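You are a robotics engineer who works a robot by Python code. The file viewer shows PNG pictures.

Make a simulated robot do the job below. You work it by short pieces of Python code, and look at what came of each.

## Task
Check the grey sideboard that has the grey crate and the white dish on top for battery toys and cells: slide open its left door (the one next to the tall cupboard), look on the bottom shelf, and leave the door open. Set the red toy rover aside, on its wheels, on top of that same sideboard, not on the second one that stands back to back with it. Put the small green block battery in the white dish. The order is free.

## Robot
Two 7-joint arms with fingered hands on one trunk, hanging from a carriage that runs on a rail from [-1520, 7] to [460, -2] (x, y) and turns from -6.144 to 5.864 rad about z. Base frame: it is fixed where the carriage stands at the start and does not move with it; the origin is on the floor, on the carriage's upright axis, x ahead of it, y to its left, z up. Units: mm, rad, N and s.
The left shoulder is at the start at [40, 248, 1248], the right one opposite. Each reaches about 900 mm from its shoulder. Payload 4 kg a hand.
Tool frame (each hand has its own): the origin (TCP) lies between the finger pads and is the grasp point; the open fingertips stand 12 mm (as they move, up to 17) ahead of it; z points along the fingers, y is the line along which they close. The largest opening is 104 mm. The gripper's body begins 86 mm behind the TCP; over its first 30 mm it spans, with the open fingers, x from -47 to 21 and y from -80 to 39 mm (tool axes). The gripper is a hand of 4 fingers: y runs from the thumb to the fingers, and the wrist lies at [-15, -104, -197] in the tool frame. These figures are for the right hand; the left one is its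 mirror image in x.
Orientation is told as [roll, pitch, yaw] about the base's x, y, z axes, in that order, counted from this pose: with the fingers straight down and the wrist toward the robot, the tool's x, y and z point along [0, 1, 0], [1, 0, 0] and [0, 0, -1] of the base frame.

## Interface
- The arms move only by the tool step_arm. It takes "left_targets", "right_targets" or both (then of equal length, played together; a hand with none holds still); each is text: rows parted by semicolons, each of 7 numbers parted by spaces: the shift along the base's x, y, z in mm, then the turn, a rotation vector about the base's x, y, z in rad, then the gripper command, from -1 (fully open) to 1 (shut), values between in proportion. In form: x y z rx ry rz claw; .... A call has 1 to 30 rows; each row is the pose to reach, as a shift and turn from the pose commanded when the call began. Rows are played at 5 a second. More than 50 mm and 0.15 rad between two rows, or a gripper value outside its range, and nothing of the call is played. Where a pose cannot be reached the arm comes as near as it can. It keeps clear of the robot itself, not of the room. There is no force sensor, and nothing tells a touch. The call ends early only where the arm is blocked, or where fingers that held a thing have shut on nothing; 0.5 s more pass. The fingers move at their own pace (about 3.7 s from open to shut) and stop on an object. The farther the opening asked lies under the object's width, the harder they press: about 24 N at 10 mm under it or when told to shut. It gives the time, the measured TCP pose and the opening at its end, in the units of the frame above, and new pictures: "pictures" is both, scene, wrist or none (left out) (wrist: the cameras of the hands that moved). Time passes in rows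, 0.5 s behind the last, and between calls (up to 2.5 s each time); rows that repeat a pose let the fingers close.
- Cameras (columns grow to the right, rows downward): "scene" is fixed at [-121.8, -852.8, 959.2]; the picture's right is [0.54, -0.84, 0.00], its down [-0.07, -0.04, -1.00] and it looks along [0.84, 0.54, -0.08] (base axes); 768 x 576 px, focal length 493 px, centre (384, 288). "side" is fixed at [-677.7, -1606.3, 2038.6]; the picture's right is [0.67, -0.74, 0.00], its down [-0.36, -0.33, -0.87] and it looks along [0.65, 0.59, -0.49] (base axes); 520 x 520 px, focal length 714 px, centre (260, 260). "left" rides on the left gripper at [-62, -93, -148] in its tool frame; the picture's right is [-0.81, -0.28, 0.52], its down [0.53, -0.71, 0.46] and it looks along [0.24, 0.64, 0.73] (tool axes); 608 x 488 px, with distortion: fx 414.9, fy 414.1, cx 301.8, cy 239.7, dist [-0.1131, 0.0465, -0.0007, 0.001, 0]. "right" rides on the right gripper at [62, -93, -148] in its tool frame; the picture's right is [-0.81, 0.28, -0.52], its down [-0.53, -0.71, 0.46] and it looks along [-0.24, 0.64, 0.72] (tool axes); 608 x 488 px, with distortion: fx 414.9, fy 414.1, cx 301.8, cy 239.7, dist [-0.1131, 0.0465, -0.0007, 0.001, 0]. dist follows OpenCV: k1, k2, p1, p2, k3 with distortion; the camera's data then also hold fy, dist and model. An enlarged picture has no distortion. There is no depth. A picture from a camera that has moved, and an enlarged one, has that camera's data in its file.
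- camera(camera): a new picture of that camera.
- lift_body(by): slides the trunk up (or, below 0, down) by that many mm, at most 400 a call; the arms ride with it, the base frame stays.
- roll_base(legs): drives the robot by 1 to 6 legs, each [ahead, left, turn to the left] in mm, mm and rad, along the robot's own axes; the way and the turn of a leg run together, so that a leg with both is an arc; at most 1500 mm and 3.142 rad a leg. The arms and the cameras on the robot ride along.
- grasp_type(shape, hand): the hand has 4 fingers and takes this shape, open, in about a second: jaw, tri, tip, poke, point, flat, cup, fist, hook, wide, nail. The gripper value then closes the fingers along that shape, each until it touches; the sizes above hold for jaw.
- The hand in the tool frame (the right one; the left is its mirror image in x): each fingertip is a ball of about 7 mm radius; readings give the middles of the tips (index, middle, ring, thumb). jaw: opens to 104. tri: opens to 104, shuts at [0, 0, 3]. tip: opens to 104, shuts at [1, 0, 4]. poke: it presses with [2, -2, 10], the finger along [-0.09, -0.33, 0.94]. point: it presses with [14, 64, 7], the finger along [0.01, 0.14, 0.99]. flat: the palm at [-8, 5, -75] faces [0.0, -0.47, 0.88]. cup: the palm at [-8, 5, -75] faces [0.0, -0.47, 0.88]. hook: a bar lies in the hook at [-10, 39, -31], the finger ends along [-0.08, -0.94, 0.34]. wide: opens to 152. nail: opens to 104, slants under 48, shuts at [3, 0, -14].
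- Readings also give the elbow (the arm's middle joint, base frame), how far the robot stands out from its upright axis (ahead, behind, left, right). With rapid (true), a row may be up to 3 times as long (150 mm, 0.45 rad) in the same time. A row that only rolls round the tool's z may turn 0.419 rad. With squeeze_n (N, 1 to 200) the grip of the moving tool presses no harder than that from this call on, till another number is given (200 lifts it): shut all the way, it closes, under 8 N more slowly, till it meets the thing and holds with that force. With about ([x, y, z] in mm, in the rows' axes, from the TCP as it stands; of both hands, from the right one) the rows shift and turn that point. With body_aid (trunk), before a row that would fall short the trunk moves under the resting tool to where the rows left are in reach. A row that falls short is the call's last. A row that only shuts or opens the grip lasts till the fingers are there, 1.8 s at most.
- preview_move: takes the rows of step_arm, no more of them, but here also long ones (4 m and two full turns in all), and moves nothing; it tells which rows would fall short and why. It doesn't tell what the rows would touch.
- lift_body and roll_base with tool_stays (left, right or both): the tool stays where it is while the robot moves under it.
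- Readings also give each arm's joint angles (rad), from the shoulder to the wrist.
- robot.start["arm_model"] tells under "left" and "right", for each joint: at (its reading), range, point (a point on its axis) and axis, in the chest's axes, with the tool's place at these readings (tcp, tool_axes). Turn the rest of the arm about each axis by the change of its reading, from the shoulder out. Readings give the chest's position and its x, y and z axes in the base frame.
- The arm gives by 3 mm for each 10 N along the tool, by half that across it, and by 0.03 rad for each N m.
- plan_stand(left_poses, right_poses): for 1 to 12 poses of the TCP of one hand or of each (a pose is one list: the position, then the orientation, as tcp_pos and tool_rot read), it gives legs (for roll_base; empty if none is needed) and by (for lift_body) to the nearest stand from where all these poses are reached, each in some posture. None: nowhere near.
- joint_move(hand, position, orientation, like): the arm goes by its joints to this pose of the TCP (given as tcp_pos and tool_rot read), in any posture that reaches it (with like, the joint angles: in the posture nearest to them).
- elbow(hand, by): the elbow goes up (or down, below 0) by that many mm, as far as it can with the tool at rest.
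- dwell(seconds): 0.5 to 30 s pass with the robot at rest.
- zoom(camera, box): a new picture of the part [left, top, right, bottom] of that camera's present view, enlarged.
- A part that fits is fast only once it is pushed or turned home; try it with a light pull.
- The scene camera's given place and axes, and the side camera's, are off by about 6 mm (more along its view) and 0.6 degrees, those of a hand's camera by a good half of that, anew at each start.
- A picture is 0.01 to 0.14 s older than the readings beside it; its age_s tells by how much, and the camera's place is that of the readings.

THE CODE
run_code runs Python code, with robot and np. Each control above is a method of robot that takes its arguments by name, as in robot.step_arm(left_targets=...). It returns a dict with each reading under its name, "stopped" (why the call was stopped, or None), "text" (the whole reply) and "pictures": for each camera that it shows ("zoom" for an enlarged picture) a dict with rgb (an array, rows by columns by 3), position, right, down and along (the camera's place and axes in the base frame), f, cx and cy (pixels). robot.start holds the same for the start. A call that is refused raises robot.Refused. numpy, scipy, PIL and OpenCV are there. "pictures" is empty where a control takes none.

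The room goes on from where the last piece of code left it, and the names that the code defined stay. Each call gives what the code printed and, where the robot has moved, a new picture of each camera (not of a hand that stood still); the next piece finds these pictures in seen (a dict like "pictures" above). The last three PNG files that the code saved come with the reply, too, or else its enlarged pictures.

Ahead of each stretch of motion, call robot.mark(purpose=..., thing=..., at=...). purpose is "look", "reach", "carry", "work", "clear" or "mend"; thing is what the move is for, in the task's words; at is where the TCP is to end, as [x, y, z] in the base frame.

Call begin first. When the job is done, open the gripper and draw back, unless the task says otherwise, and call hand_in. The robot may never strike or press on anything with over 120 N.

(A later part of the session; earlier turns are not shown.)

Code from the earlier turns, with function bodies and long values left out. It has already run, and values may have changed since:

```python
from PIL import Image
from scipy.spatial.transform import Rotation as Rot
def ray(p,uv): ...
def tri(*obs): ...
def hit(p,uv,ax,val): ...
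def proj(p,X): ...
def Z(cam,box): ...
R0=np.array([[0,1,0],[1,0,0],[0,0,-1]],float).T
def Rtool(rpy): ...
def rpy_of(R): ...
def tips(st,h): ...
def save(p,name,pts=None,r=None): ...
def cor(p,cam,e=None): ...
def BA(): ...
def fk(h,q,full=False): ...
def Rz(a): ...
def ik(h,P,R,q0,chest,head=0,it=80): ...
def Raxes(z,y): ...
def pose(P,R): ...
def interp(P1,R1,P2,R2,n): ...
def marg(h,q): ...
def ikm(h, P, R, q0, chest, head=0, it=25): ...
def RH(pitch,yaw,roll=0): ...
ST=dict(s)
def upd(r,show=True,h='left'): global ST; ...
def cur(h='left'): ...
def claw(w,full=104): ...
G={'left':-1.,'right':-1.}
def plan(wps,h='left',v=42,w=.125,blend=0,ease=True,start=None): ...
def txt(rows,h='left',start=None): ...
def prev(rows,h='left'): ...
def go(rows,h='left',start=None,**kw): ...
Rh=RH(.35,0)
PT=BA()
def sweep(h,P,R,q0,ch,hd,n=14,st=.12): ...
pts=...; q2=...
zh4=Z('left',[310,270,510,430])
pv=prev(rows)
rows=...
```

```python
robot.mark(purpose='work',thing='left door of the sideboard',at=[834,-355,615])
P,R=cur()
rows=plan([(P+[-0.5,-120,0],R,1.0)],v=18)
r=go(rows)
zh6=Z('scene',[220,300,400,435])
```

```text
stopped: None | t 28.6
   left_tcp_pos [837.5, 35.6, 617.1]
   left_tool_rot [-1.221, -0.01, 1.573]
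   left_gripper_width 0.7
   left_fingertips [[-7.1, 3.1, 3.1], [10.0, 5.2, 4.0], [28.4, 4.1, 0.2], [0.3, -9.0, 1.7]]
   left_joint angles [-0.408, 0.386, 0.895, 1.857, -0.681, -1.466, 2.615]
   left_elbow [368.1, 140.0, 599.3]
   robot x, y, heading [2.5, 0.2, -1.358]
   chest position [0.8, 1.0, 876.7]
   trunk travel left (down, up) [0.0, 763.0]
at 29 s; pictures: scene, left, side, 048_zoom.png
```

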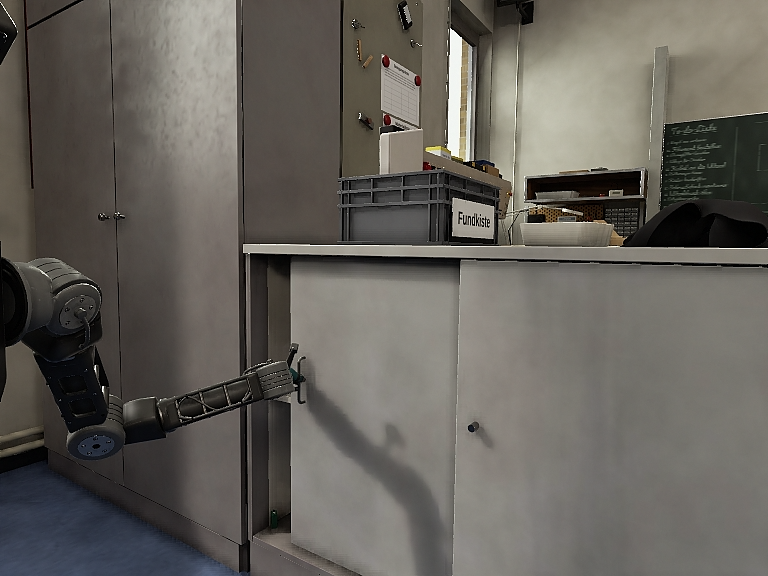

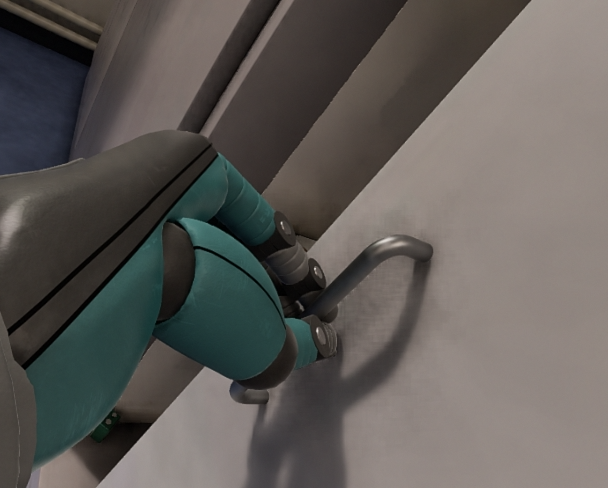

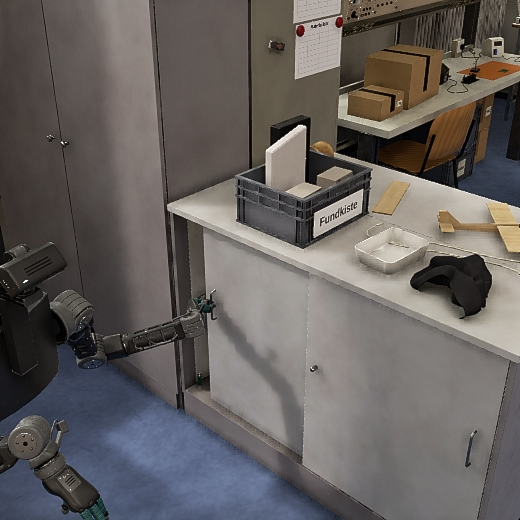

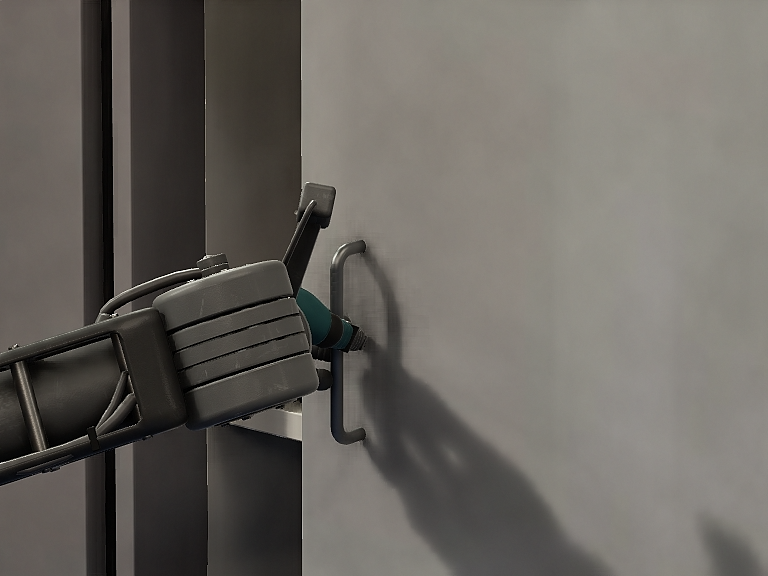

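```python
zb0=Z('left',[60,385,160,465])
P,R=cur()
rows=plan([(P+[-2,-396,0],Rz(-.1)@R,1.0)],v=28)
pv=prev(rows)
if 'every row' in pv['text']:
    r=go(rows)
zi1=Z('scene',[240,420,448,576]); zi2=Z('side',[175,325,315,465]); zi3=Z('scene',[360,340,500,445])
```

```text
17 rows: every row is in reach
left fingertips at the last pose, as now bent (base frame): [[839.0, -361.0, 621.0], [835.0, -358.0, 605.0], [825.0, -359.0, 590.0], [835.0, -373.0, 615.0]]
stopped: None | t 32.2
   left_tcp_pos [836.8, -359.8, 616.1]
   left_tool_rot [-1.22, -0.012, 1.475]
   left_gripper_width 0.3
   left_fingertips [[-6.1, 3.0, 3.9], [11.7, 6.2, 4.1], [27.9, 3.8, -1.1], [0.3, -9.0, 1.7]]
   left_joint angles [0.672, 0.459, 0.108, 0.904, -1.018, -1.604, 2.838]
   left_elbow [438.8, -153.5, 668.8]
   robot x, y, heading [2.5, 0.2, -1.358]
   chest position [0.9, 1.1, 876.2]
   trunk travel left (down, up) [0.0, 763.0]
at 32 s; pictures: scene, left, side, 053_zoom.png, 054_zoom.png, 055_zoom.png
```

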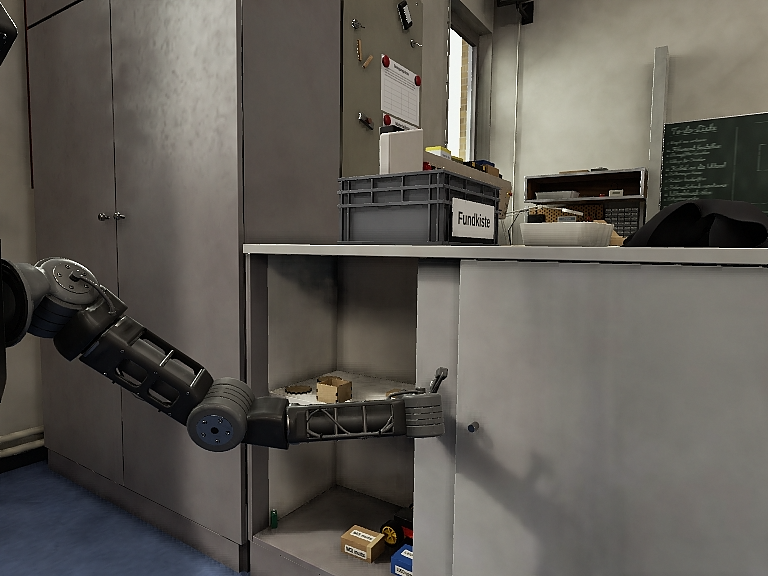

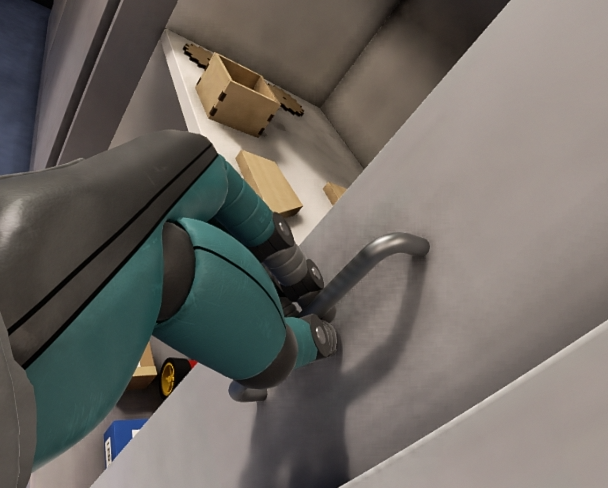

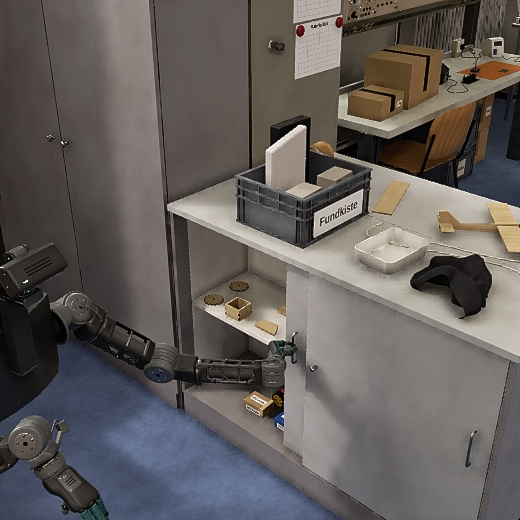

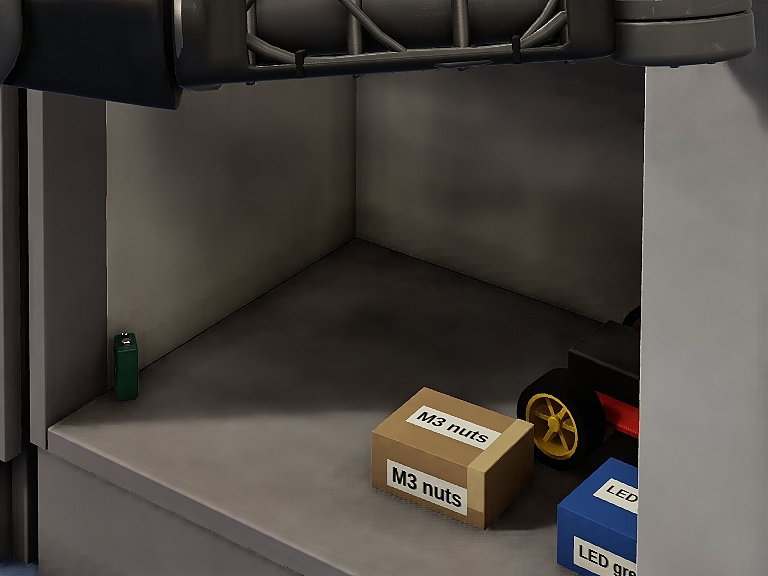

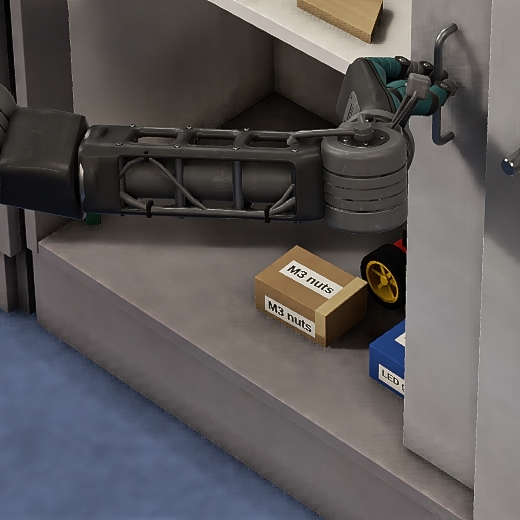

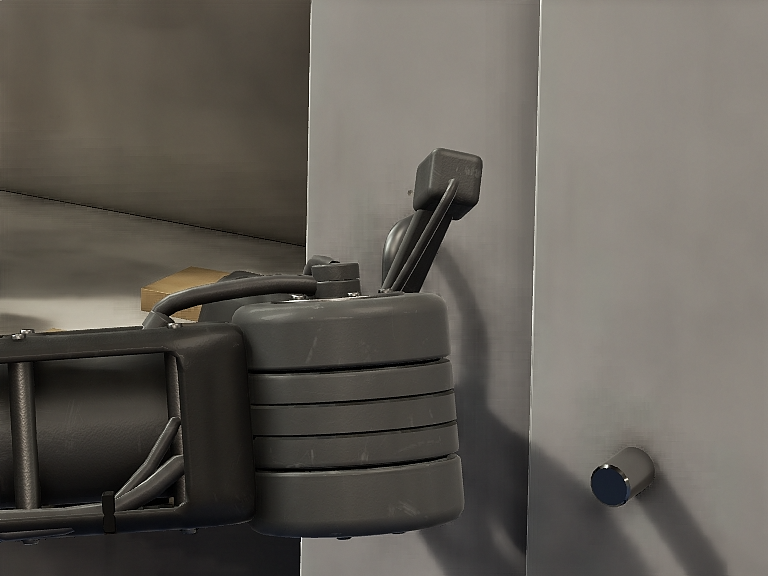

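```python
ci1,ci2=cor(zi1,'scene'),cor(zi2,'side')
print('back corner',tri((ci1,(356,238)),(ci2,(274,92))))
for n,u,v in(('nutsTFL',(372,431),(254,278)),('nutsTBL',(424,387),(298,245)),('nutsTBR',(533,423),(367,283)),('nutsTFR',(485,474),(326,317)),('nutsBFR',(485,529),(326,347)),('ledTFL',(557,504),(369,345)),('hub',(553,424),(381,282))):
    print(n,*tri((ci1,u),(ci2,v)))
print('ledTBL',hit(ci1,(611,457),2,172))
zb1=Z('scene',[250,498,298,534]); zr0=Z('left',[90,330,230,442])
Image.fromarray(zb1['rgb']).save('a.png');Image.fromarray(zb0['rgb']).save('b.png');Image.fromarray(zr0['rgb']).save('c.png')
```

```text
back corner (array([1206.144,  207.781,  126.498]), [0.6, 0.6])
nutsTFL [900.135 -52.599 175.564] [0.2, 0.2]
nutsTBL [978.054 -43.517 168.694] [0.5, 0.5]
nutsTBR [ 975.991 -146.257  175.209] [0.6, 0.6]
nutsTFR [ 910.1   -147.701  170.757] [0.0, 0.0]
nutsBFR [ 909.656 -148.217  129.966] [0.2, 0.2]
ledTFL [ 905.441 -212.052  174.028] [0.4, 0.4]
hub [ 992.642 -152.541  168.919] [0.4, 0.4]
ledTBL [ 976.817 -213.056  172.   ]
at 32 s; pictures: a.png, b.png, c.png
```

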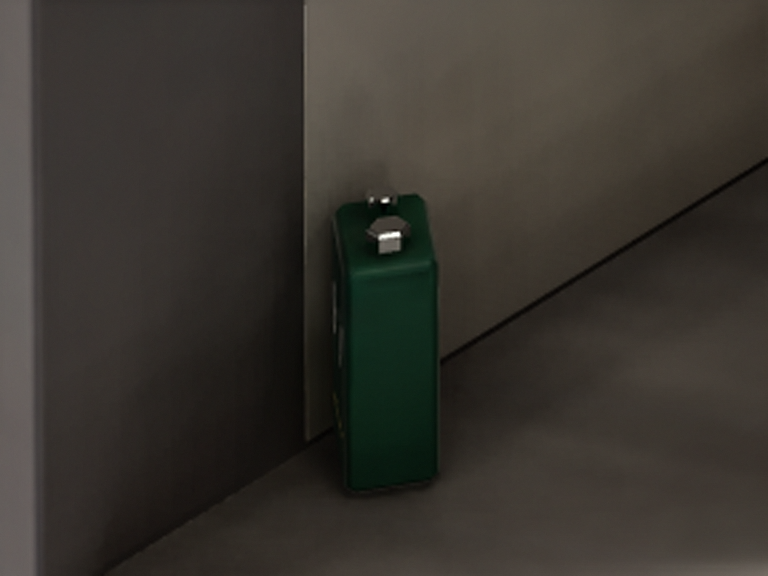

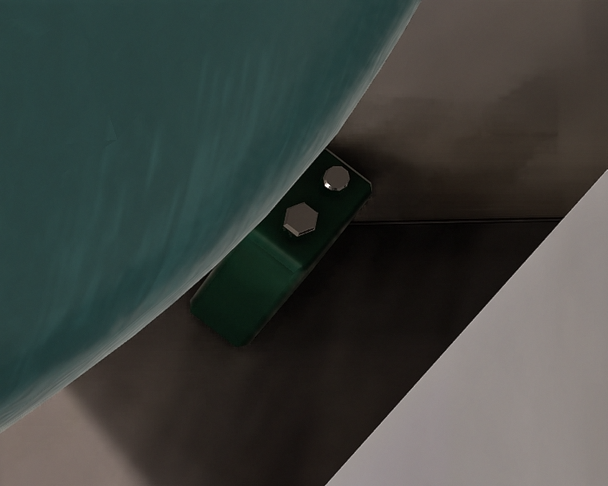

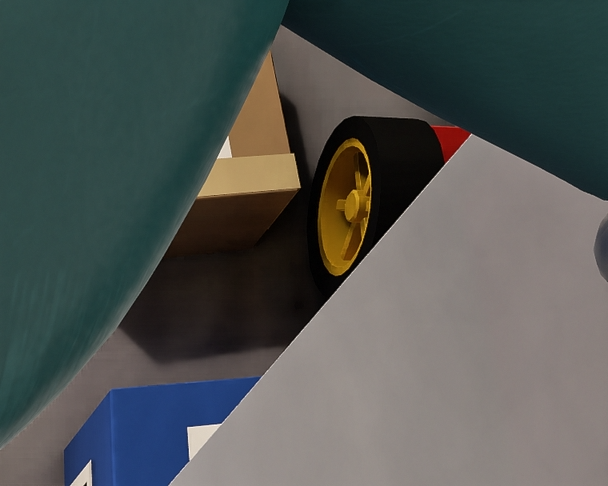

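```python
cb1,cb0=cor(zb1,'scene'),cor(zb0,'left')
for n,u,v in(('hex',(389,226),(301,217)),('round',(381,193),(336,177)),('topNR',(436,263),(299,273)),('botNR',(437,485),(241,349)),('botNL',(346,493),(188,306)),('topFR',(422,194),(373,186))):
    print(n,*tri((cb1,u),(cb0,v)))
print(hit(cb1,(305,441),2,129))
cr0=cor(zr0,'left')
print('hub',tri((ci1,(553,424)),(ci2,(381,282)),(cr0,(351,206))))
print('nutsTBR',tri((ci1,(533,423)),(ci2,(367,283)),(cr0,(299,189))))
print('ledTFL',tri((ci1,(557,504)),(ci2,(369,345)),(cr0,(110,391))))
SL=cor(seen['left'],'left') if 'left' in seen else cor(robot.camera(camera='left')['pictures']['left'],'left')
print('shelf corner',hit(SL,(167,29),1,207),hit(SL,(162,44),1,207))
print('door edge',hit(ci2,(403,447),2,131))
zd=Z('side',[340,210,440,290]); zd2=Z('scene',[500,190,640,270])
```

```text
hex [885.891 184.982 177.787] [1.1, 1.1]
round [893.137 194.24  177.995] [1.3, 1.3]
topNR [887.284 174.176 173.413] [1.2, 1.2]
botNR [888.348 175.131 129.662] [1.3, 1.3]
botNL [875.499 185.298 130.958] [1.5, 1.5]
topFR [903.233 194.002 173.312] [1.2, 1.2]
[884.959 208.091 129.   ]
hub (array([1000.735, -148.085,  162.369]), [0.6, 2.3, 2.4])
nutsTBR (array([ 976.39 , -146.984,  174.971]), [1.4, 0.4, 1.7])
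ledTFL (array([ 906.324, -212.367,  173.416]), [1.1, 0.6, 1.6])
shelf corner [889.893 207.    536.058] [892.876 207.    512.269]
door edge [ 851.454 -306.617  131.   ]
at 32 s; pictures: 059_zoom.png, 060_zoom.png
```

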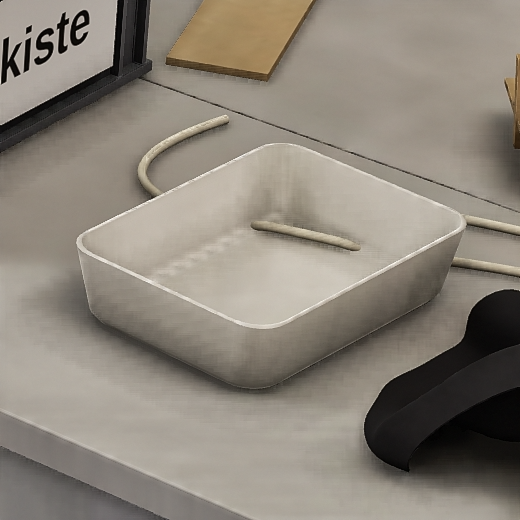

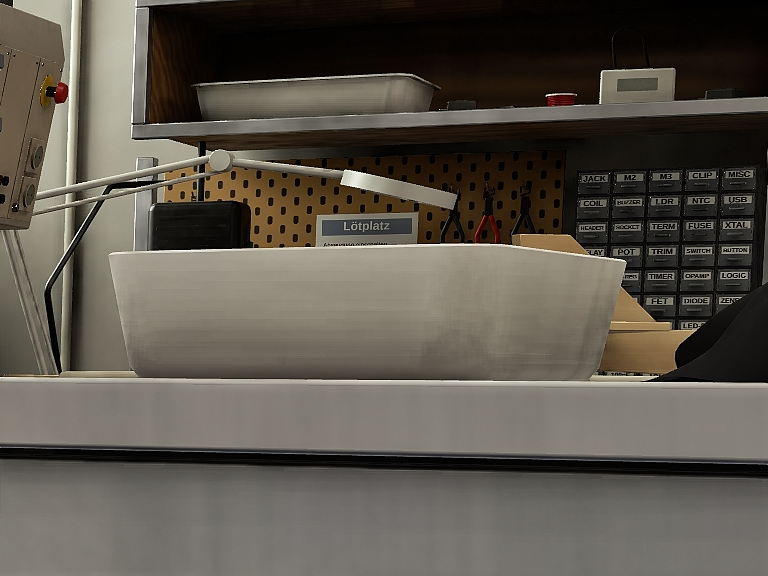

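```python
def chest():
    ax=np.array(ST['chest axes']);return np.array(ST['chest position'],float),float(np.arctan2(ax[0][1],ax[0][0]))
def sim(rows,q=None,ch=None,hd=None,h='left',every=4):
    q=np.array(ST[h+'_joint angles']) if q is None else q
    if ch is None: ch,hd=chest()
    for i,(P,R,g) in enumerate(rows):
        q,e,pts=ik(h,P,R,q,ch,hd)
        if every and (i%every==0 or i==len(rows)-1 or e>.01): print(i,P.round(),q.round(2),'e',round(e,3),'m',marg(h,q).min().round(2),'elb',pts[3].round(),'wr',pts[5].round())
    return q
P,R=cur()
rowsA=[(P,R,claw(36))]
G['left']=claw(36)
rowsB=plan([(P+[-70,6,0],R,claw(36)),([735,-290,520],RH(.8,-.35),claw(60)),([715,-170,310],R0,-1)],blend=1)
G['left']=1.
sim(rowsB,every=2);prev(rowsA+rowsB)
```

```text
0 [ 827. -359.  616.] [ 0.64  0.45  0.11  0.95 -1.02 -1.63  2.82] e 0.001 m 0.18 elb [ 435. -149.  662.] wr [ 627. -445.  669.]
2 [ 771. -348.  607.] [ 0.48  0.39  0.12  1.24 -1.01 -1.74  2.72] e 0.0 m 0.27 elb [ 411. -119.  625.] wr [ 572. -430.  667.]
4 [ 750. -321.  566.] [ 0.31  0.37  0.2   1.45 -0.86 -1.73  2.54] e 0.0 m 0.28 elb [397. -77. 599.] wr [ 558. -385.  660.]
6 [ 737. -292.  523.] [ 0.17  0.36  0.29  1.58 -0.7  -1.7   2.35] e 0.0 m 0.31 elb [388. -38. 585.] wr [ 559. -340.  649.]
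8 [ 732. -271.  486.] [ 0.03  0.38  0.32  1.64 -0.58 -1.61  2.19] e 0.0 m 0.39 elb [386.   3. 579.] wr [ 560. -300.  626.]
10 [ 728. -251.  451.] [-0.09  0.41  0.34  1.67 -0.45 -1.5   2.03] e 0.0 m 0.5 elb [389.  42. 582.] wr [ 564. -264.  602.]
12 [ 725. -230.  416.] [-0.2   0.46  0.35  1.67 -0.33 -1.39  1.87] e 0.0 m 0.62 elb [395.  75. 590.] wr [ 572. -230.  578.]
14 [ 722. -210.  380.] [-0.29  0.51  0.35  1.63 -0.2  -1.27  1.71] e 0.0 m 0.73 elb [405. 101. 602.] wr [ 583. -201.  555.]
16 [ 718. -190.  345.] [-0.36  0.58  0.32  1.57 -0.07 -1.16  1.53] e 0.0 m 0.8 elb [419. 118. 616.] wr [ 596. -176.  532.]
18 [ 715. -173.  314.] [-0.39  0.64  0.28  1.49  0.05 -1.06  1.37] e 0.0 m 0.76 elb [432. 125. 628.] wr [ 609. -157.  510.]
19 [ 715. -170.  310.] [-0.39  0.65  0.27  1.48  0.07 -1.04  1.34] e 0.0 m 0.76 elb [435. 125. 630.] wr [ 611. -155.  507.]
21 rows: every row is in reach
left fingertips at the last pose, as now bent (base frame): [[715.0, -180.0, 307.0], [718.0, -162.0, 306.0], [716.0, -146.0, 311.0], [703.0, -174.0, 308.0]]
at 32 s; pictures: scene, side
```

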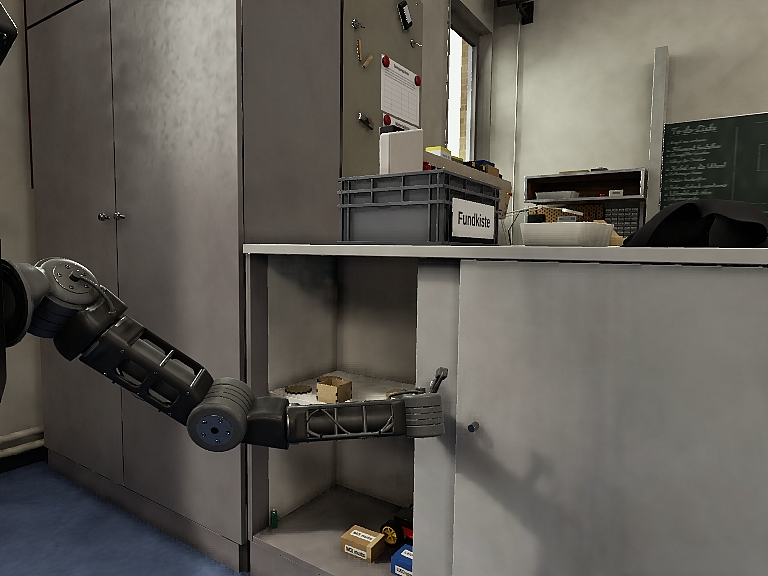

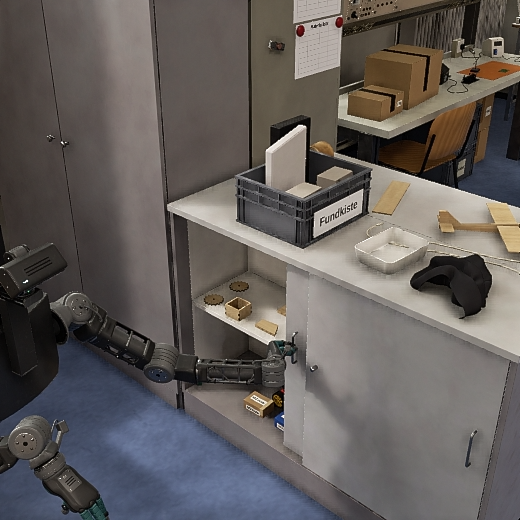

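```python
def Ry(a): return Rot.from_euler('y',a).as_matrix()
def Rx(a): return Rot.from_euler('x',a).as_matrix()
P,R=cur()
robot.mark(purpose='clear',thing='handle of the left door',at=list(P+[-55,2,0]))
G['left']=claw(36)
r=go([(P+[0,-2,0],R,claw(20)),(P+[0,-2,0],R,claw(36))]+plan([(P+[-55,2,0],R,claw(36))],start=(P+[0,-2,0],R),v=30))
if not r['stopped']:
    robot.mark(purpose='reach',thing='red toy rover',at=[725,-170,310])
    rows=plan([([742,-290,520],RH(.8,-.35),claw(60)),([725,-170,310],Ry(-.2)@R0,-1)],blend=2)
    r=go(rows)
    zr1=Z('left',[170,30,470,270])
```

```text
stopped: None | t 34.6
   left_tcp_pos [777.5, -360.5, 616.0]
   left_tool_rot [-1.224, 0.003, 1.47]
   left_gripper_width 35.0
   left_fingertips [[-5.8, 25.0, 3.8], [11.0, 24.9, 4.0], [26.9, 26.4, -0.1], [0.0, -25.8, 2.4]]
   left_joint angles [0.538, 0.391, 0.108, 1.155, -1.038, -1.724, 2.786]
   left_elbow [412.3, -136.2, 635.5]
   robot x, y, heading [2.5, 0.2, -1.358]
   chest position [0.5, -0.1, 875.4]
   trunk travel left (down, up) [0.0, 763.0]
stopped: None | t 38.7
   left_tcp_pos [728.1, -171.7, 309.8]
   left_tool_rot [0.003, -0.208, -0.004]
   left_gripper_width 103.6
   left_fingertips [[-6.1, 57.8, 3.1], [10.9, 58.9, 4.3], [27.7, 60.2, -0.2], [0.1, -59.3, 2.4]]
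   left_joint angles [-0.394, 0.63, 0.192, 1.463, -0.229, -1.004, 1.566]
   left_elbow [426.1, 126.3, 626.2]
   robot x, y, heading [2.5, 0.2, -1.358]
   chest position [0.8, 0.6, 877.1]
   trunk travel left (down, up) [0.0, 763.0]
at 39 s; pictures: scene, left, side, 065_zoom.png
```

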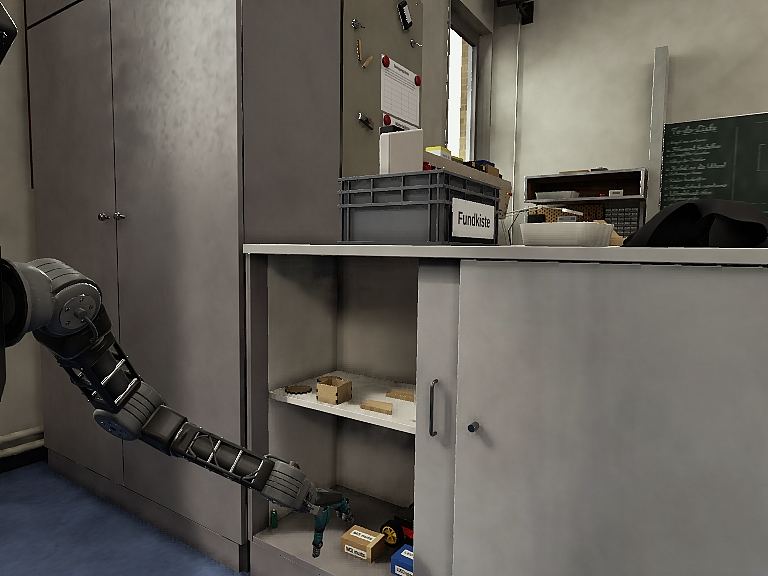

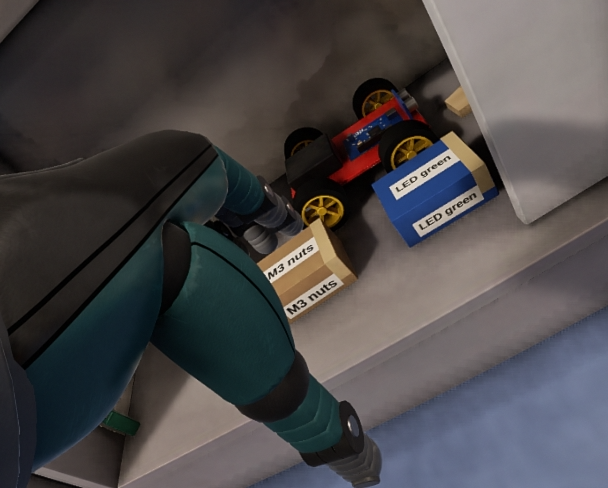

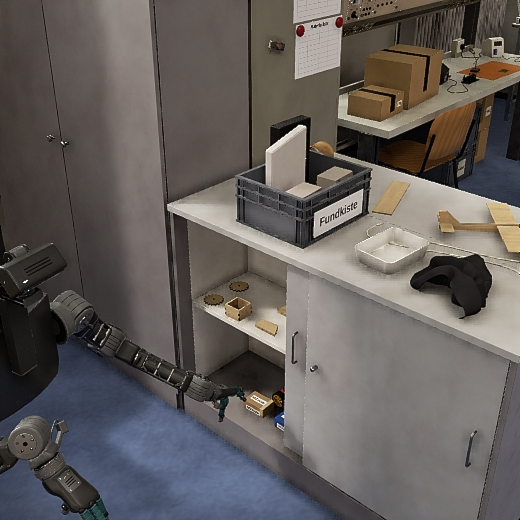

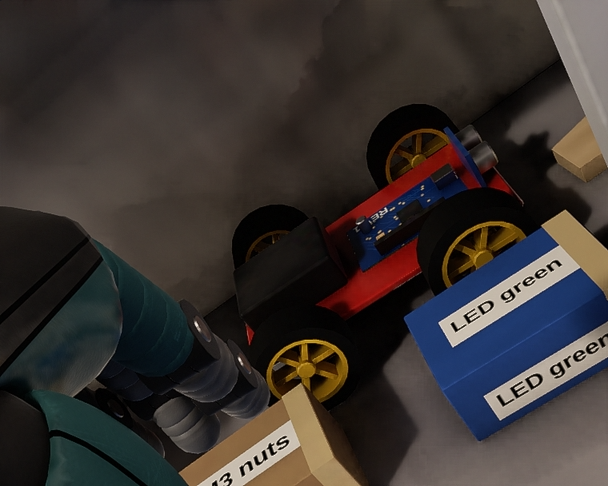

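```python
def bright(p,name,g=.55,pts=None,r=None):
    q=dict(p);q['rgb']=(255*(p['rgb']/255.)**g).astype(np.uint8);save(q,name,pts,r)
LV=cor(seen['left'],'left')
zr2=cor(Z('left',[265,70,465,230]),'left'); zs4=cor(Z('scene',[365,495,437,549]),'scene'); zb2=cor(Z('left',[80,385,170,457]),'left')
bright(zr2,'a.png');bright(zs4,'b.png');bright(zb2,'c.png')
```

```text
at 39 s; pictures: a.png, b.png, c.png
```

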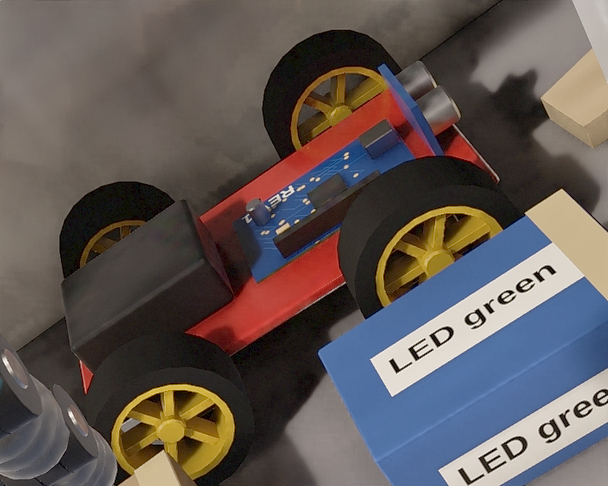

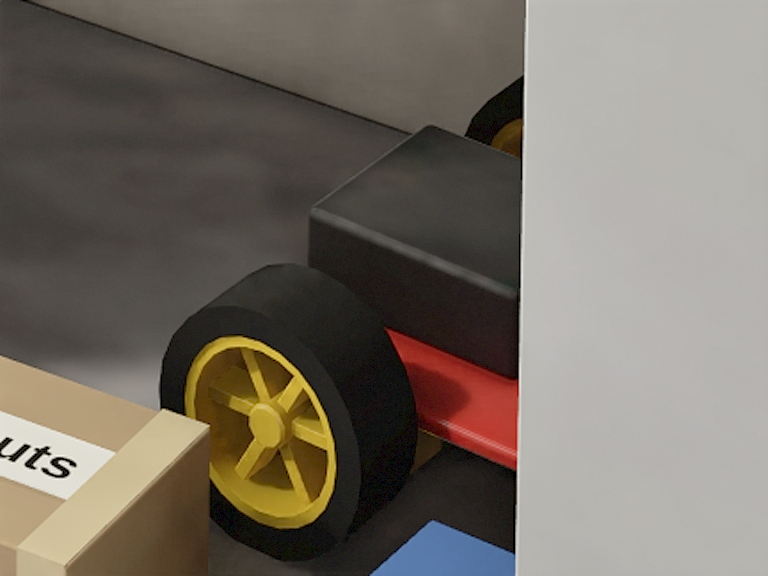

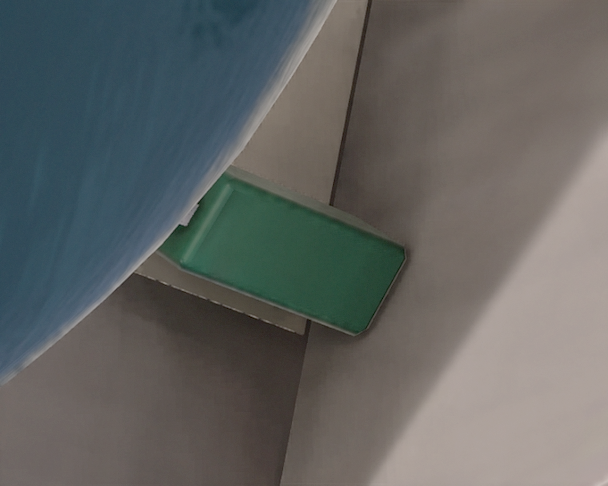

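```python
for n,u,v in(('hubRN',(173,430),(264,427)),('boxTNL',(72,346),(312,209)),('boxTFL',(63,281),(430,126)),('boxTNR',(207,260),(520,291)),('boxBNR',(233,298),(519,380)),('ledTBL',(319,353),(434,521)),('nutsTBR',(162,451),(209,426))):
    print(n,*tri((zr2,u),(zs4,v)))
print('hub',tri((zr2,(173,430)),(zs4,(264,427)),(cr0,(351,206))))
for z in(162,):
    print('hubFN',hit(zr2,(439,262),2,z),'hubFF inner',hit(zr2,(340,117),2,z),'hubRN',hit(zr2,(173,430),2,z))
for z in(174,178,182):
    print(z,'plate near',hit(zr2,(232,353),2,z),hit(zr2,(344,281),2,z),'far',hit(zr2,(200,218),2,z),hit(zr2,(385,92),2,z),'front near',hit(zr2,(498,180),2,z),'rear',hit(zr2,(84,390),2,z))
for z in(200,204,208): print(z,[hit(zr2,u,2,z).round() for u in((72,346),(63,281),(184,200),(207,260))])
print('sensor top',[hit(zr2,u,2,202).round() for u in((381,66),(436,137))])
print('LED',[hit(zr2,u,2,173).round() for u in((319,353),(561,189))],hit(LV,(483,193),2,173),hit(LV,(396,228),2,173))
print('wood',hit(zr2,(594,145),2,130),hit(zr2,(549,114),2,130))
print('door edge',hit(LV,(523,224),2,131),hit(LV,(516,213),2,131))
print('bat',tri((zb2,(407,250)),(cb1,(437,485)),(cb0,(241,349))),tri((zb2,(364,337)),(cb1,(346,493)),(cb0,(188,306))),tri((zb2,(229,179)),(cb1,(436,263)),(cb0,(299,273))))
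print('wall',hit(zb2,(305,335),2,130),hit(zb2,(371,0),2,130),hit(zb2,(279,485),2,130),tri((zb2,(305,335)),(cb1,(305,441))))
```

```text
hubRN [ 999.002 -149.407  165.847] [1.8, 1.8]
boxTNL [1053.961 -128.975  193.167] [1.5, 1.5]
boxTFL [1109.374 -133.307  193.147] [1.4, 1.4]
boxTNR [1052.29  -195.213  191.049] [0.5, 0.5]
boxBNR [1054.255 -194.461  166.6  ] [1.8, 1.8]
ledTBL [ 977.75  -213.561  172.935] [1.3, 1.3]
nutsTBR [ 979.228 -144.981  174.37 ] [1.7, 1.7]
hub (array([1001.264, -149.248,  164.14 ]), [2.0, 2.0, 1.5])
hubFN [1000.907 -267.59   162.   ] hubFF inner [1143.409 -275.679  162.   ] hubRN [1007.813 -147.685  162.   ]
174 plate near [1011.479 -184.79   174.   ] [1008.574 -235.207  174.   ] far [1120.513 -198.448  174.   ] [1114.05  -294.585  174.   ] front near [1005.953 -300.163  174.   ] rear [1053.859 -119.891  174.   ]
178 plate near [1005.311 -185.49   178.   ] [1002.45  -235.138  178.   ] far [1112.68  -198.939  178.   ] [1106.316 -293.608  178.   ] front near [ 999.87  -299.101  178.   ] rear [1047.043 -121.582  178.   ]
182 plate near [ 999.143 -186.19   182.   ] [ 996.327 -235.068  182.   ] far [1104.847 -199.431  182.   ] [1098.582 -292.632  182.   ] front near [ 993.786 -298.04   182.   ] rear [1040.228 -123.272  182.   ]
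200 [array([1044., -131.,  200.]), array([1098., -135.,  200.]), array([1092., -199.,  200.]), array([1037., -196.,  200.])]
204 [array([1037., -133.,  204.]), array([1090., -137.,  204.]), array([1084., -200.,  204.]), array([1030., -197.,  204.])]
208 [array([1029., -134.,  208.]), array([1082., -138.,  208.]), array([1075., -200.,  208.]), array([1022., -198.,  208.])]
sensor top [array([1080., -294.,  202.]), array([1009., -289.,  202.])]
LED [array([ 980., -213.,  173.]), array([ 980., -313.,  173.])] [ 878.176 -291.07   173.   ] [ 900.46  -212.232  173.   ]
wood [1054.06  -347.313  130.   ] [1092.987 -346.096  130.   ]
door edge [ 861.521 -307.11   131.   ] [ 876.63  -309.555  131.   ]
bat (array([888.048, 174.211, 132.083]), [2.0, 2.3, 1.1]) (array([875.647, 184.887, 131.875]), [1.1, 2.0, 1.3]) (array([887.115, 173.359, 175.123]), [1.5, 1.9, 0.9])
wall [887.193 207.263 130.   ] [963.211 206.325 130.   ] [857.694 206.514 130.   ] (array([893.669, 217.369, 122.33 ]), [0.5, 0.5])
at 39 s; pictures: none, as the robot has not moved
```

```python
SC=cor(seen['scene'],'scene');SD=cor(seen['side'],'side')
zsh=cor(Z('scene',[260,360,430,488]),'scene'); zsd=cor(Z('side',[180,260,300,380]),'side')
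BOX={'shelf':([888,-1100,511],[1210,207,537]),'wall':([820,206.5,0],[1230,232,970]),'cup':([806,235,0],[1300,1400,2400]),'top':([815,-1120,945],[1650,230,971]),
'door':([853,-960,130],[878,-306,945]),'rdoor':([820,-1100,130],[842,-423,945]),'handle':([827,-370,544],[856,-355,674]),'bottom':([820,-1100,0],[1230,230,130]),'back':([1205,-1100,0],[1230,230,945]),
'nuts':([900,-149,130],[980,-43,175]),'led':([900,-315,130],[981,-211,175]),'crate':([880,-354,970],[1225,-53,1141])}
def dbox(X,b):
    X=np.atleast_2d(X);return np.linalg.norm(np.maximum(0,np.maximum(np.array(b[0])-X,X-np.array(b[1]))),axis=1)
def armclear(h,q,ch,hd):
    p,r,pts,axs=fk(h,q,True);pts=pts@Rz(hd).T+ch;axs=axs@Rz(hd).T
    d=pts[4]-pts[5];d/=np.linalg.norm(d)
    parts={'fore':(pts[5]+np.outer(np.linspace(0,300,31),d),45),'elb':(pts[3][None],70),'up':(np.linspace(pts[1],pts[3],10),65)}
    return min((round(float(dbox(X,b).min()-rad)),k,n) for k,(X,rad) in parts.items() for n,b in BOX.items())
def sim(rows,q=None,ch=None,hd=None,h='left',every=4):
    q=np.array(ST[h+'_joint angles']) if q is None else q
    if ch is None: ch,hd=chest()
    worst=(999,)
    for i,(P,R,g) in enumerate(rows):
        q,e,pts=ik(h,P,R,q,ch,hd);c=armclear(h,q,ch,hd);worst=min(worst,c+(i,))
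        if every and (i%every==0 or i==len(rows)-1 or e>.01): print(i,P.round(),q.round(2),'e',round(e,3),'m',marg(h,q).min().round(2),'elb',pts[3].round(),'wr',pts[5].round(),c)
    print('worst',worst)
    return q
P,R=cur();ch,hd=chest()
for d in(330,400):
    q=np.array(ST['left_joint angles'])
    for t in np.linspace(0,1,30): q,e,pts=ik('left',P,R,q,ch+[d*t,0,0],hd)
    print('drive',d,q.round(2),pts[3].round())
    rows=plan([([900,-176,235],Ry(-.3)@R0,None),([1075,-178,216],Ry(-.2)@R0,None),([1080,-178,184],Ry(-.08)@R0,None)],blend=1)
    sim(rows,q,ch+[d,0,0],hd,every=2)
```

```text
drive 330 [-0.59  0.22 -0.23  1.95 -0.8  -1.48  1.81] [613. 176. 596.]
0 [ 737. -172.  306.] [-0.58  0.23 -0.22  1.93 -0.79 -1.46  1.81] e 0.001 m 0.55 elb [617. 175. 596.] wr [ 594. -157.  477.] (129, 'elb', 'cup')
2 [ 802. -174.  278.] [-0.53  0.3  -0.13  1.79 -0.73 -1.34  1.84] e 0.0 m 0.62 elb [643. 161. 593.] wr [ 653. -159.  443.] (109, 'elb', 'cup')
4 [ 876. -175.  246.] [-0.44  0.36 -0.08  1.57 -0.69 -1.2   1.88] e 0.0 m 0.71 elb [671. 137. 589.] wr [ 721. -160.  406.] (94, 'elb', 'wall')
6 [ 954. -177.  229.] [-0.35  0.45 -0.02  1.38 -0.59 -1.04  1.86] e 0.0 m 0.81 elb [704. 112. 591.] wr [ 801. -162.  392.] (79, 'elb', 'wall')
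8 [1035. -178.  220.] [-0.22  0.54  0.02  1.14 -0.44 -0.86  1.78] e 0.0 m 0.94 elb [740.  79. 599.] wr [ 889. -163.  390.] (26, 'fore', 'shelf')
10 [1079. -178.  192.] [-0.01  0.59 -0.02  0.79 -0.27 -0.65  1.63] e 0.0 m 0.75 elb [763.  26. 606.] wr [ 953. -163.  377.] (-7, 'fore', 'shelf')
11 [1080. -178.  184.] [ 0.03  0.59 -0.03  0.71 -0.23 -0.61  1.59] e 0.0 m 0.68 elb [765.  13. 607.] wr [ 960. -163.  372.] (-8, 'fore', 'shelf')
worst (-8, 'fore', 'shelf', 11)
drive 400 [-0.59  0.13 -0.36  1.93 -0.93 -1.55  1.86] [650. 172. 592.]
0 [ 737. -172.  306.] [-0.58  0.14 -0.35  1.92 -0.92 -1.54  1.86] e 0.0 m 0.47 elb [654. 171. 592.] wr [ 594. -157.  477.] (95, 'elb', 'cup')
2 [ 802. -174.  278.] [-0.54  0.21 -0.25  1.81 -0.85 -1.43  1.89] e 0.0 m 0.57 elb [682. 162. 588.] wr [ 653. -159.  443.] (74, 'elb', 'cup')
4 [ 876. -175.  246.] [-0.47  0.28 -0.17  1.64 -0.79 -1.3   1.93] e 0.0 m 0.68 elb [712. 144. 584.] wr [ 721. -160.  406.] (55, 'elb', 'wall')
6 [ 954. -177.  229.] [-0.4   0.37 -0.09  1.5  -0.67 -1.16  1.9 ] e 0.0 m 0.75 elb [746. 127. 586.] wr [ 801. -162.  391.] (38, 'elb', 'wall')
8 [1035. -178.  220.] [-0.32  0.47 -0.02  1.33 -0.51 -1.    1.83] e 0.0 m 0.83 elb [783. 106. 593.] wr [ 889. -163.  390.] (11, 'fore', 'shelf')
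10 [1079. -178.  192.] [-0.19  0.53 -0.01  1.09 -0.33 -0.82  1.71] e 0.0 m 0.93 elb [807.  71. 596.] wr [ 953. -163.  377.] (-22, 'fore', 'shelf')
11 [1080. -178.  184.] [-0.17  0.53 -0.02  1.04 -0.29 -0.79  1.69] e 0.0 m 0.93 elb [809.  64. 596.] wr [ 960. -163.  372.] (-25, 'fore', 'shelf')
worst (-25, 'fore', 'shelf', 11)
at 39 s; pictures: 070_zoom.png, 071_zoom.png
```

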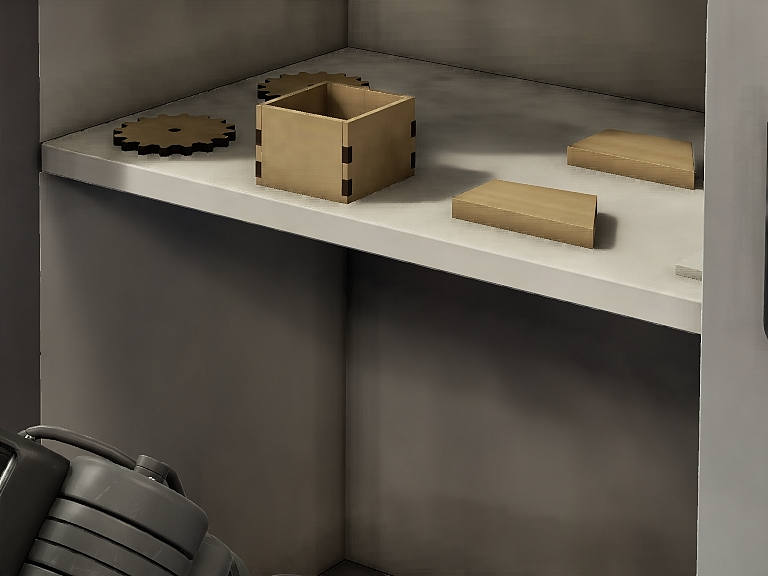

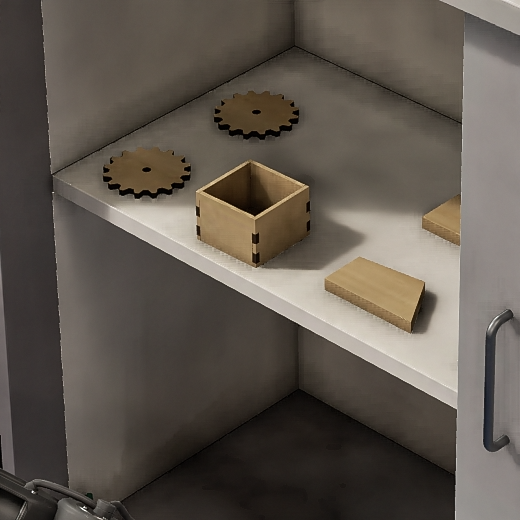

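```python
print(tri((zsh,(43,144)),(zsd,(53,176)),(SL,(167,29))),tri((zsh,(43,171)),(zsd,(54,192)),(SL,(162,44))),tri((zsh,(349,46)),(zsd,(296,46))))
print(hit(zsh,(700,334),2,512),hit(zsd,(456,408),2,512))
ch,hd0=chest();P,R=cur()
for d,hd in((280,-1.358),(330,-1.358),(400,-1.358),(280,-1.7),(340,-1.7),(300,-2.0),(380,-2.0)):
    q=np.array(ST['left_joint angles']);c2=ch+[d,0,0]
    for t in np.linspace(0,1,30): q,e,pts=ik('left',P,R,q,ch+[d*t,0,0],hd0+(hd-hd0)*t)
    print('drive',d,hd,q.round(2),pts[3].round(),round(e,3))
    for Pp,Rp,g in rows: q,e,pts=ik('left',Pp,Rp,q,c2,hd)
    print('   as is',armclear('left',q,c2,hd),pts[3].round())
    best=max(((armclear('left',qq,c2,hd),qq.round(2).tolist(),pp[3].round().tolist()) for qq,pp in sweep('left',Pp,Rp,q,c2,hd,20,.15) if marg('left',qq).min()>.1))
    print('   best',best)
```

```text
(array([889.937, 208.54 , 536.193]), [1.1, 0.8, 0.6]) (array([895.047, 214.257, 513.411]), [3.4, 0.6, 3.4]) (array([1205.809,  204.592,  539.021]), [0.3, 0.3])
[ 903.987 -278.193  512.   ] [ 894.417 -271.523  512.   ]
drive 280 -1.358 [-0.58  0.29 -0.14  1.94 -0.7  -1.42  1.77] [586. 176. 600.] 0.001
   as is (6, 'fore', 'shelf') [730. -68. 632.]
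   best ((5, 'fore', 'shelf'), [0.42, 0.5, 1.1, 0.2, -1.27, -0.27, 1.3], [733.0, -70.0, 635.0])
drive 330 -1.358 [-0.59  0.22 -0.23  1.95 -0.8  -1.48  1.81] [613. 176. 596.] 0.001
   as is (-8, 'fore', 'shelf') [765.  13. 607.]
   best ((32, 'fore', 'shelf'), [0.34, 0.18, 1.27, 0.71, -0.87, -0.35, 0.72], [691.0, -79.0, 584.0])
drive 400 -1.358 [-0.59  0.13 -0.36  1.93 -0.93 -1.55  1.86] [650. 172. 592.] 0.0
   as is (-25, 'fore', 'shelf') [809.  64. 596.]
   best ((42, 'fore', 'shelf'), [0.21, -0.05, 1.16, 1.04, -0.76, -0.44, 0.71], [680.0, -62.0, 561.0])
drive 280 -1.7 [-0.9   0.17  0.11  2.03 -0.66 -1.37  1.96] [610. 150. 654.] 0.001
   as is (-10, 'fore', 'shelf') [737. -78. 633.]
   best ((20, 'fore', 'shelf'), [0.12, 0.52, 1.75, 0.4, -0.7, -0.21, 0.53], [705.0, -121.0, 612.0])
drive 340 -1.7 [-0.87  0.11 -0.02  2.05 -0.78 -1.46  2.  ] [647. 149. 646.] 0.001
   as is (-31, 'fore', 'shelf') [787.  -1. 634.]
   best ((42, 'fore', 'shelf'), [0.13, 0.19, 1.65, 0.88, -0.41, -0.36, 0.33], [669.0, -120.0, 567.0])
drive 300 -2.0 [-1.11 -0.03  0.23  2.05 -0.65 -1.3   2.13] [623. 114. 705.] 0.001
   as is (-15, 'fore', 'shelf') [ 734. -126.  641.]
   best ((17, 'fore', 'shelf'), [-0.19, 0.53, 2.2, 0.33, -0.22, -0.16, 0.05], [707.0, -155.0, 618.0])
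drive 380 -2.0 [-1.05 -0.08  0.05  2.08 -0.8  -1.44  2.18] [677. 113. 690.] 0.001
   as is (-45, 'fore', 'shelf') [811. -31. 663.]
   best ((46, 'fore', 'shelf'), [0.0, 0.14, 2.03, 0.97, -0.09, -0.37, 0.02], [661.0, -158.0, 560.0])
at 39 s; pictures: none, as the robot has not moved
```

```python
ch,hd=chest();P,R=cur()
sw=sweep('left',P,R,np.array(ST['left_joint angles']),ch,hd,20,.12)
for qq,pp in sw[::2]:
    if pp[3][2]<630: print(qq.round(2),pp[3].round())
ql=min(sw,key=lambda x:x[1][3][2])[0]
for d in(370,400):
    q=ql.copy()
    for t in np.linspace(0,1,30): q,e,pts=ik('left',P,R,q,ch+[d*t,0,0],hd)
    print('drive',d,q.round(2),pts[3].round(),round(e,3))
    sim(rows,q,ch+[d,0,0],hd,every=2)
```

```text
[ 0.43 -0.2   1.44  1.46 -0.53 -0.5   0.08] [ 249. -129.  584.]
[ 0.33 -0.18  1.31  1.46 -0.56 -0.55  0.24] [ 249. -101.  572.]
[ 0.22 -0.14  1.18  1.46 -0.57 -0.6   0.4 ] [253. -71. 562.]
[ 0.12 -0.09  1.04  1.46 -0.56 -0.66  0.55] [261. -39. 556.]
[ 0.02 -0.02  0.91  1.46 -0.54 -0.72  0.7 ] [274.  -7. 553.]
[-0.07  0.06  0.79  1.46 -0.51 -0.78  0.85] [292.  25. 554.]
[-0.16  0.16  0.66  1.46 -0.47 -0.83  0.99] [314.  55. 560.]
[-0.23  0.26  0.54  1.46 -0.42 -0.89  1.14] [339.  80. 570.]
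[-0.3   0.38  0.42  1.46 -0.36 -0.93  1.28] [368. 101. 585.]
[-0.35  0.5   0.31  1.46 -0.3  -0.97  1.42] [398. 116. 604.]
[-0.39  0.63  0.19  1.46 -0.23 -1.01  1.56] [429. 124. 626.]
drive 370 [-0.66 -0.37  0.03  1.94 -1.2  -1.08  1.57] [473. 148. 620.] 0.001
0 [ 737. -172.  306.] [-0.65 -0.36  0.05  1.93 -1.19 -1.07  1.57] e 0.001 m 0.04 elb [478. 146. 616.] wr [ 594. -157.  477.] (140, 'up', 'top')
2 [ 802. -174.  278.] [-0.54 -0.26  0.17  1.8  -1.11 -1.01  1.58] e 0.0 m 0.14 elb [517. 131. 592.] wr [ 653. -159.  443.] (140, 'up', 'top')
4 [ 876. -175.  246.] [-0.42 -0.13  0.28  1.62 -1.06 -0.93  1.62] e 0.0 m 0.27 elb [566. 110. 571.] wr [ 721. -160.  406.] (140, 'up', 'top')
6 [ 954. -177.  229.] [-0.32  0.01  0.37  1.45 -0.91 -0.85  1.56] e 0.0 m 0.41 elb [619.  89. 560.] wr [ 801. -162.  392.] (103, 'fore', 'shelf')
8 [1035. -178.  220.] [-0.2   0.16  0.44  1.26 -0.72 -0.76  1.45] e 0.0 m 0.57 elb [679.  64. 560.] wr [ 889. -162.  390.] (55, 'fore', 'shelf')
10 [1079. -178.  192.] [-0.07  0.3   0.44  0.98 -0.52 -0.66  1.34] e 0.0 m 0.7 elb [729.  30. 570.] wr [ 953. -163.  377.] (24, 'fore', 'shelf')
11 [1080. -178.  184.] [-0.04  0.32  0.44  0.92 -0.48 -0.64  1.31] e 0.0 m 0.72 elb [736.  23. 572.] wr [ 960. -163.  372.] (21, 'fore', 'shelf')
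worst (21, 'fore', 'shelf', 11)
drive 400 [-0.69 -0.37 -0.05  1.93 -1.26 -1.13  1.64] [500. 154. 625.] 0.001
0 [ 737. -172.  306.] [-0.68 -0.36 -0.03  1.92 -1.25 -1.12  1.64] e 0.001 m 0.04 elb [504. 152. 621.] wr [ 594. -157.  477.] (112, 'up', 'top')
2 [ 802. -174.  278.] [-0.58 -0.27  0.1   1.81 -1.16 -1.05  1.64] e 0.0 m 0.13 elb [540. 138. 597.] wr [ 653. -159.  443.] (112, 'up', 'top')
4 [ 876. -175.  246.] [-0.46 -0.15  0.21  1.64 -1.1  -0.97  1.67] e 0.0 m 0.25 elb [586. 118. 575.] wr [ 721. -160.  406.] (112, 'up', 'top')
6 [ 954. -177.  229.] [-0.36 -0.02  0.31  1.5  -0.95 -0.89  1.61] e 0.0 m 0.38 elb [636.  99. 563.] wr [ 801. -162.  392.] (102, 'fore', 'shelf')
8 [1035. -178.  220.] [-0.25  0.13  0.39  1.33 -0.75 -0.8   1.5 ] e 0.0 m 0.53 elb [693.  76. 560.] wr [ 889. -162.  390.] (53, 'fore', 'shelf')
10 [1079. -178.  192.] [-0.13  0.25  0.41  1.09 -0.54 -0.71  1.37] e 0.0 m 0.66 elb [741.  46. 565.] wr [ 953. -163.  377.] (23, 'fore', 'shelf')
11 [1080. -178.  184.] [-0.11  0.27  0.41  1.04 -0.5  -0.7   1.35] e 0.0 m 0.67 elb [747.  40. 566.] wr [ 960. -163.  372.] (20, 'fore', 'shelf')
worst (20, 'fore', 'shelf', 11)
at 39 s; pictures: none, as the robot has not moved
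```

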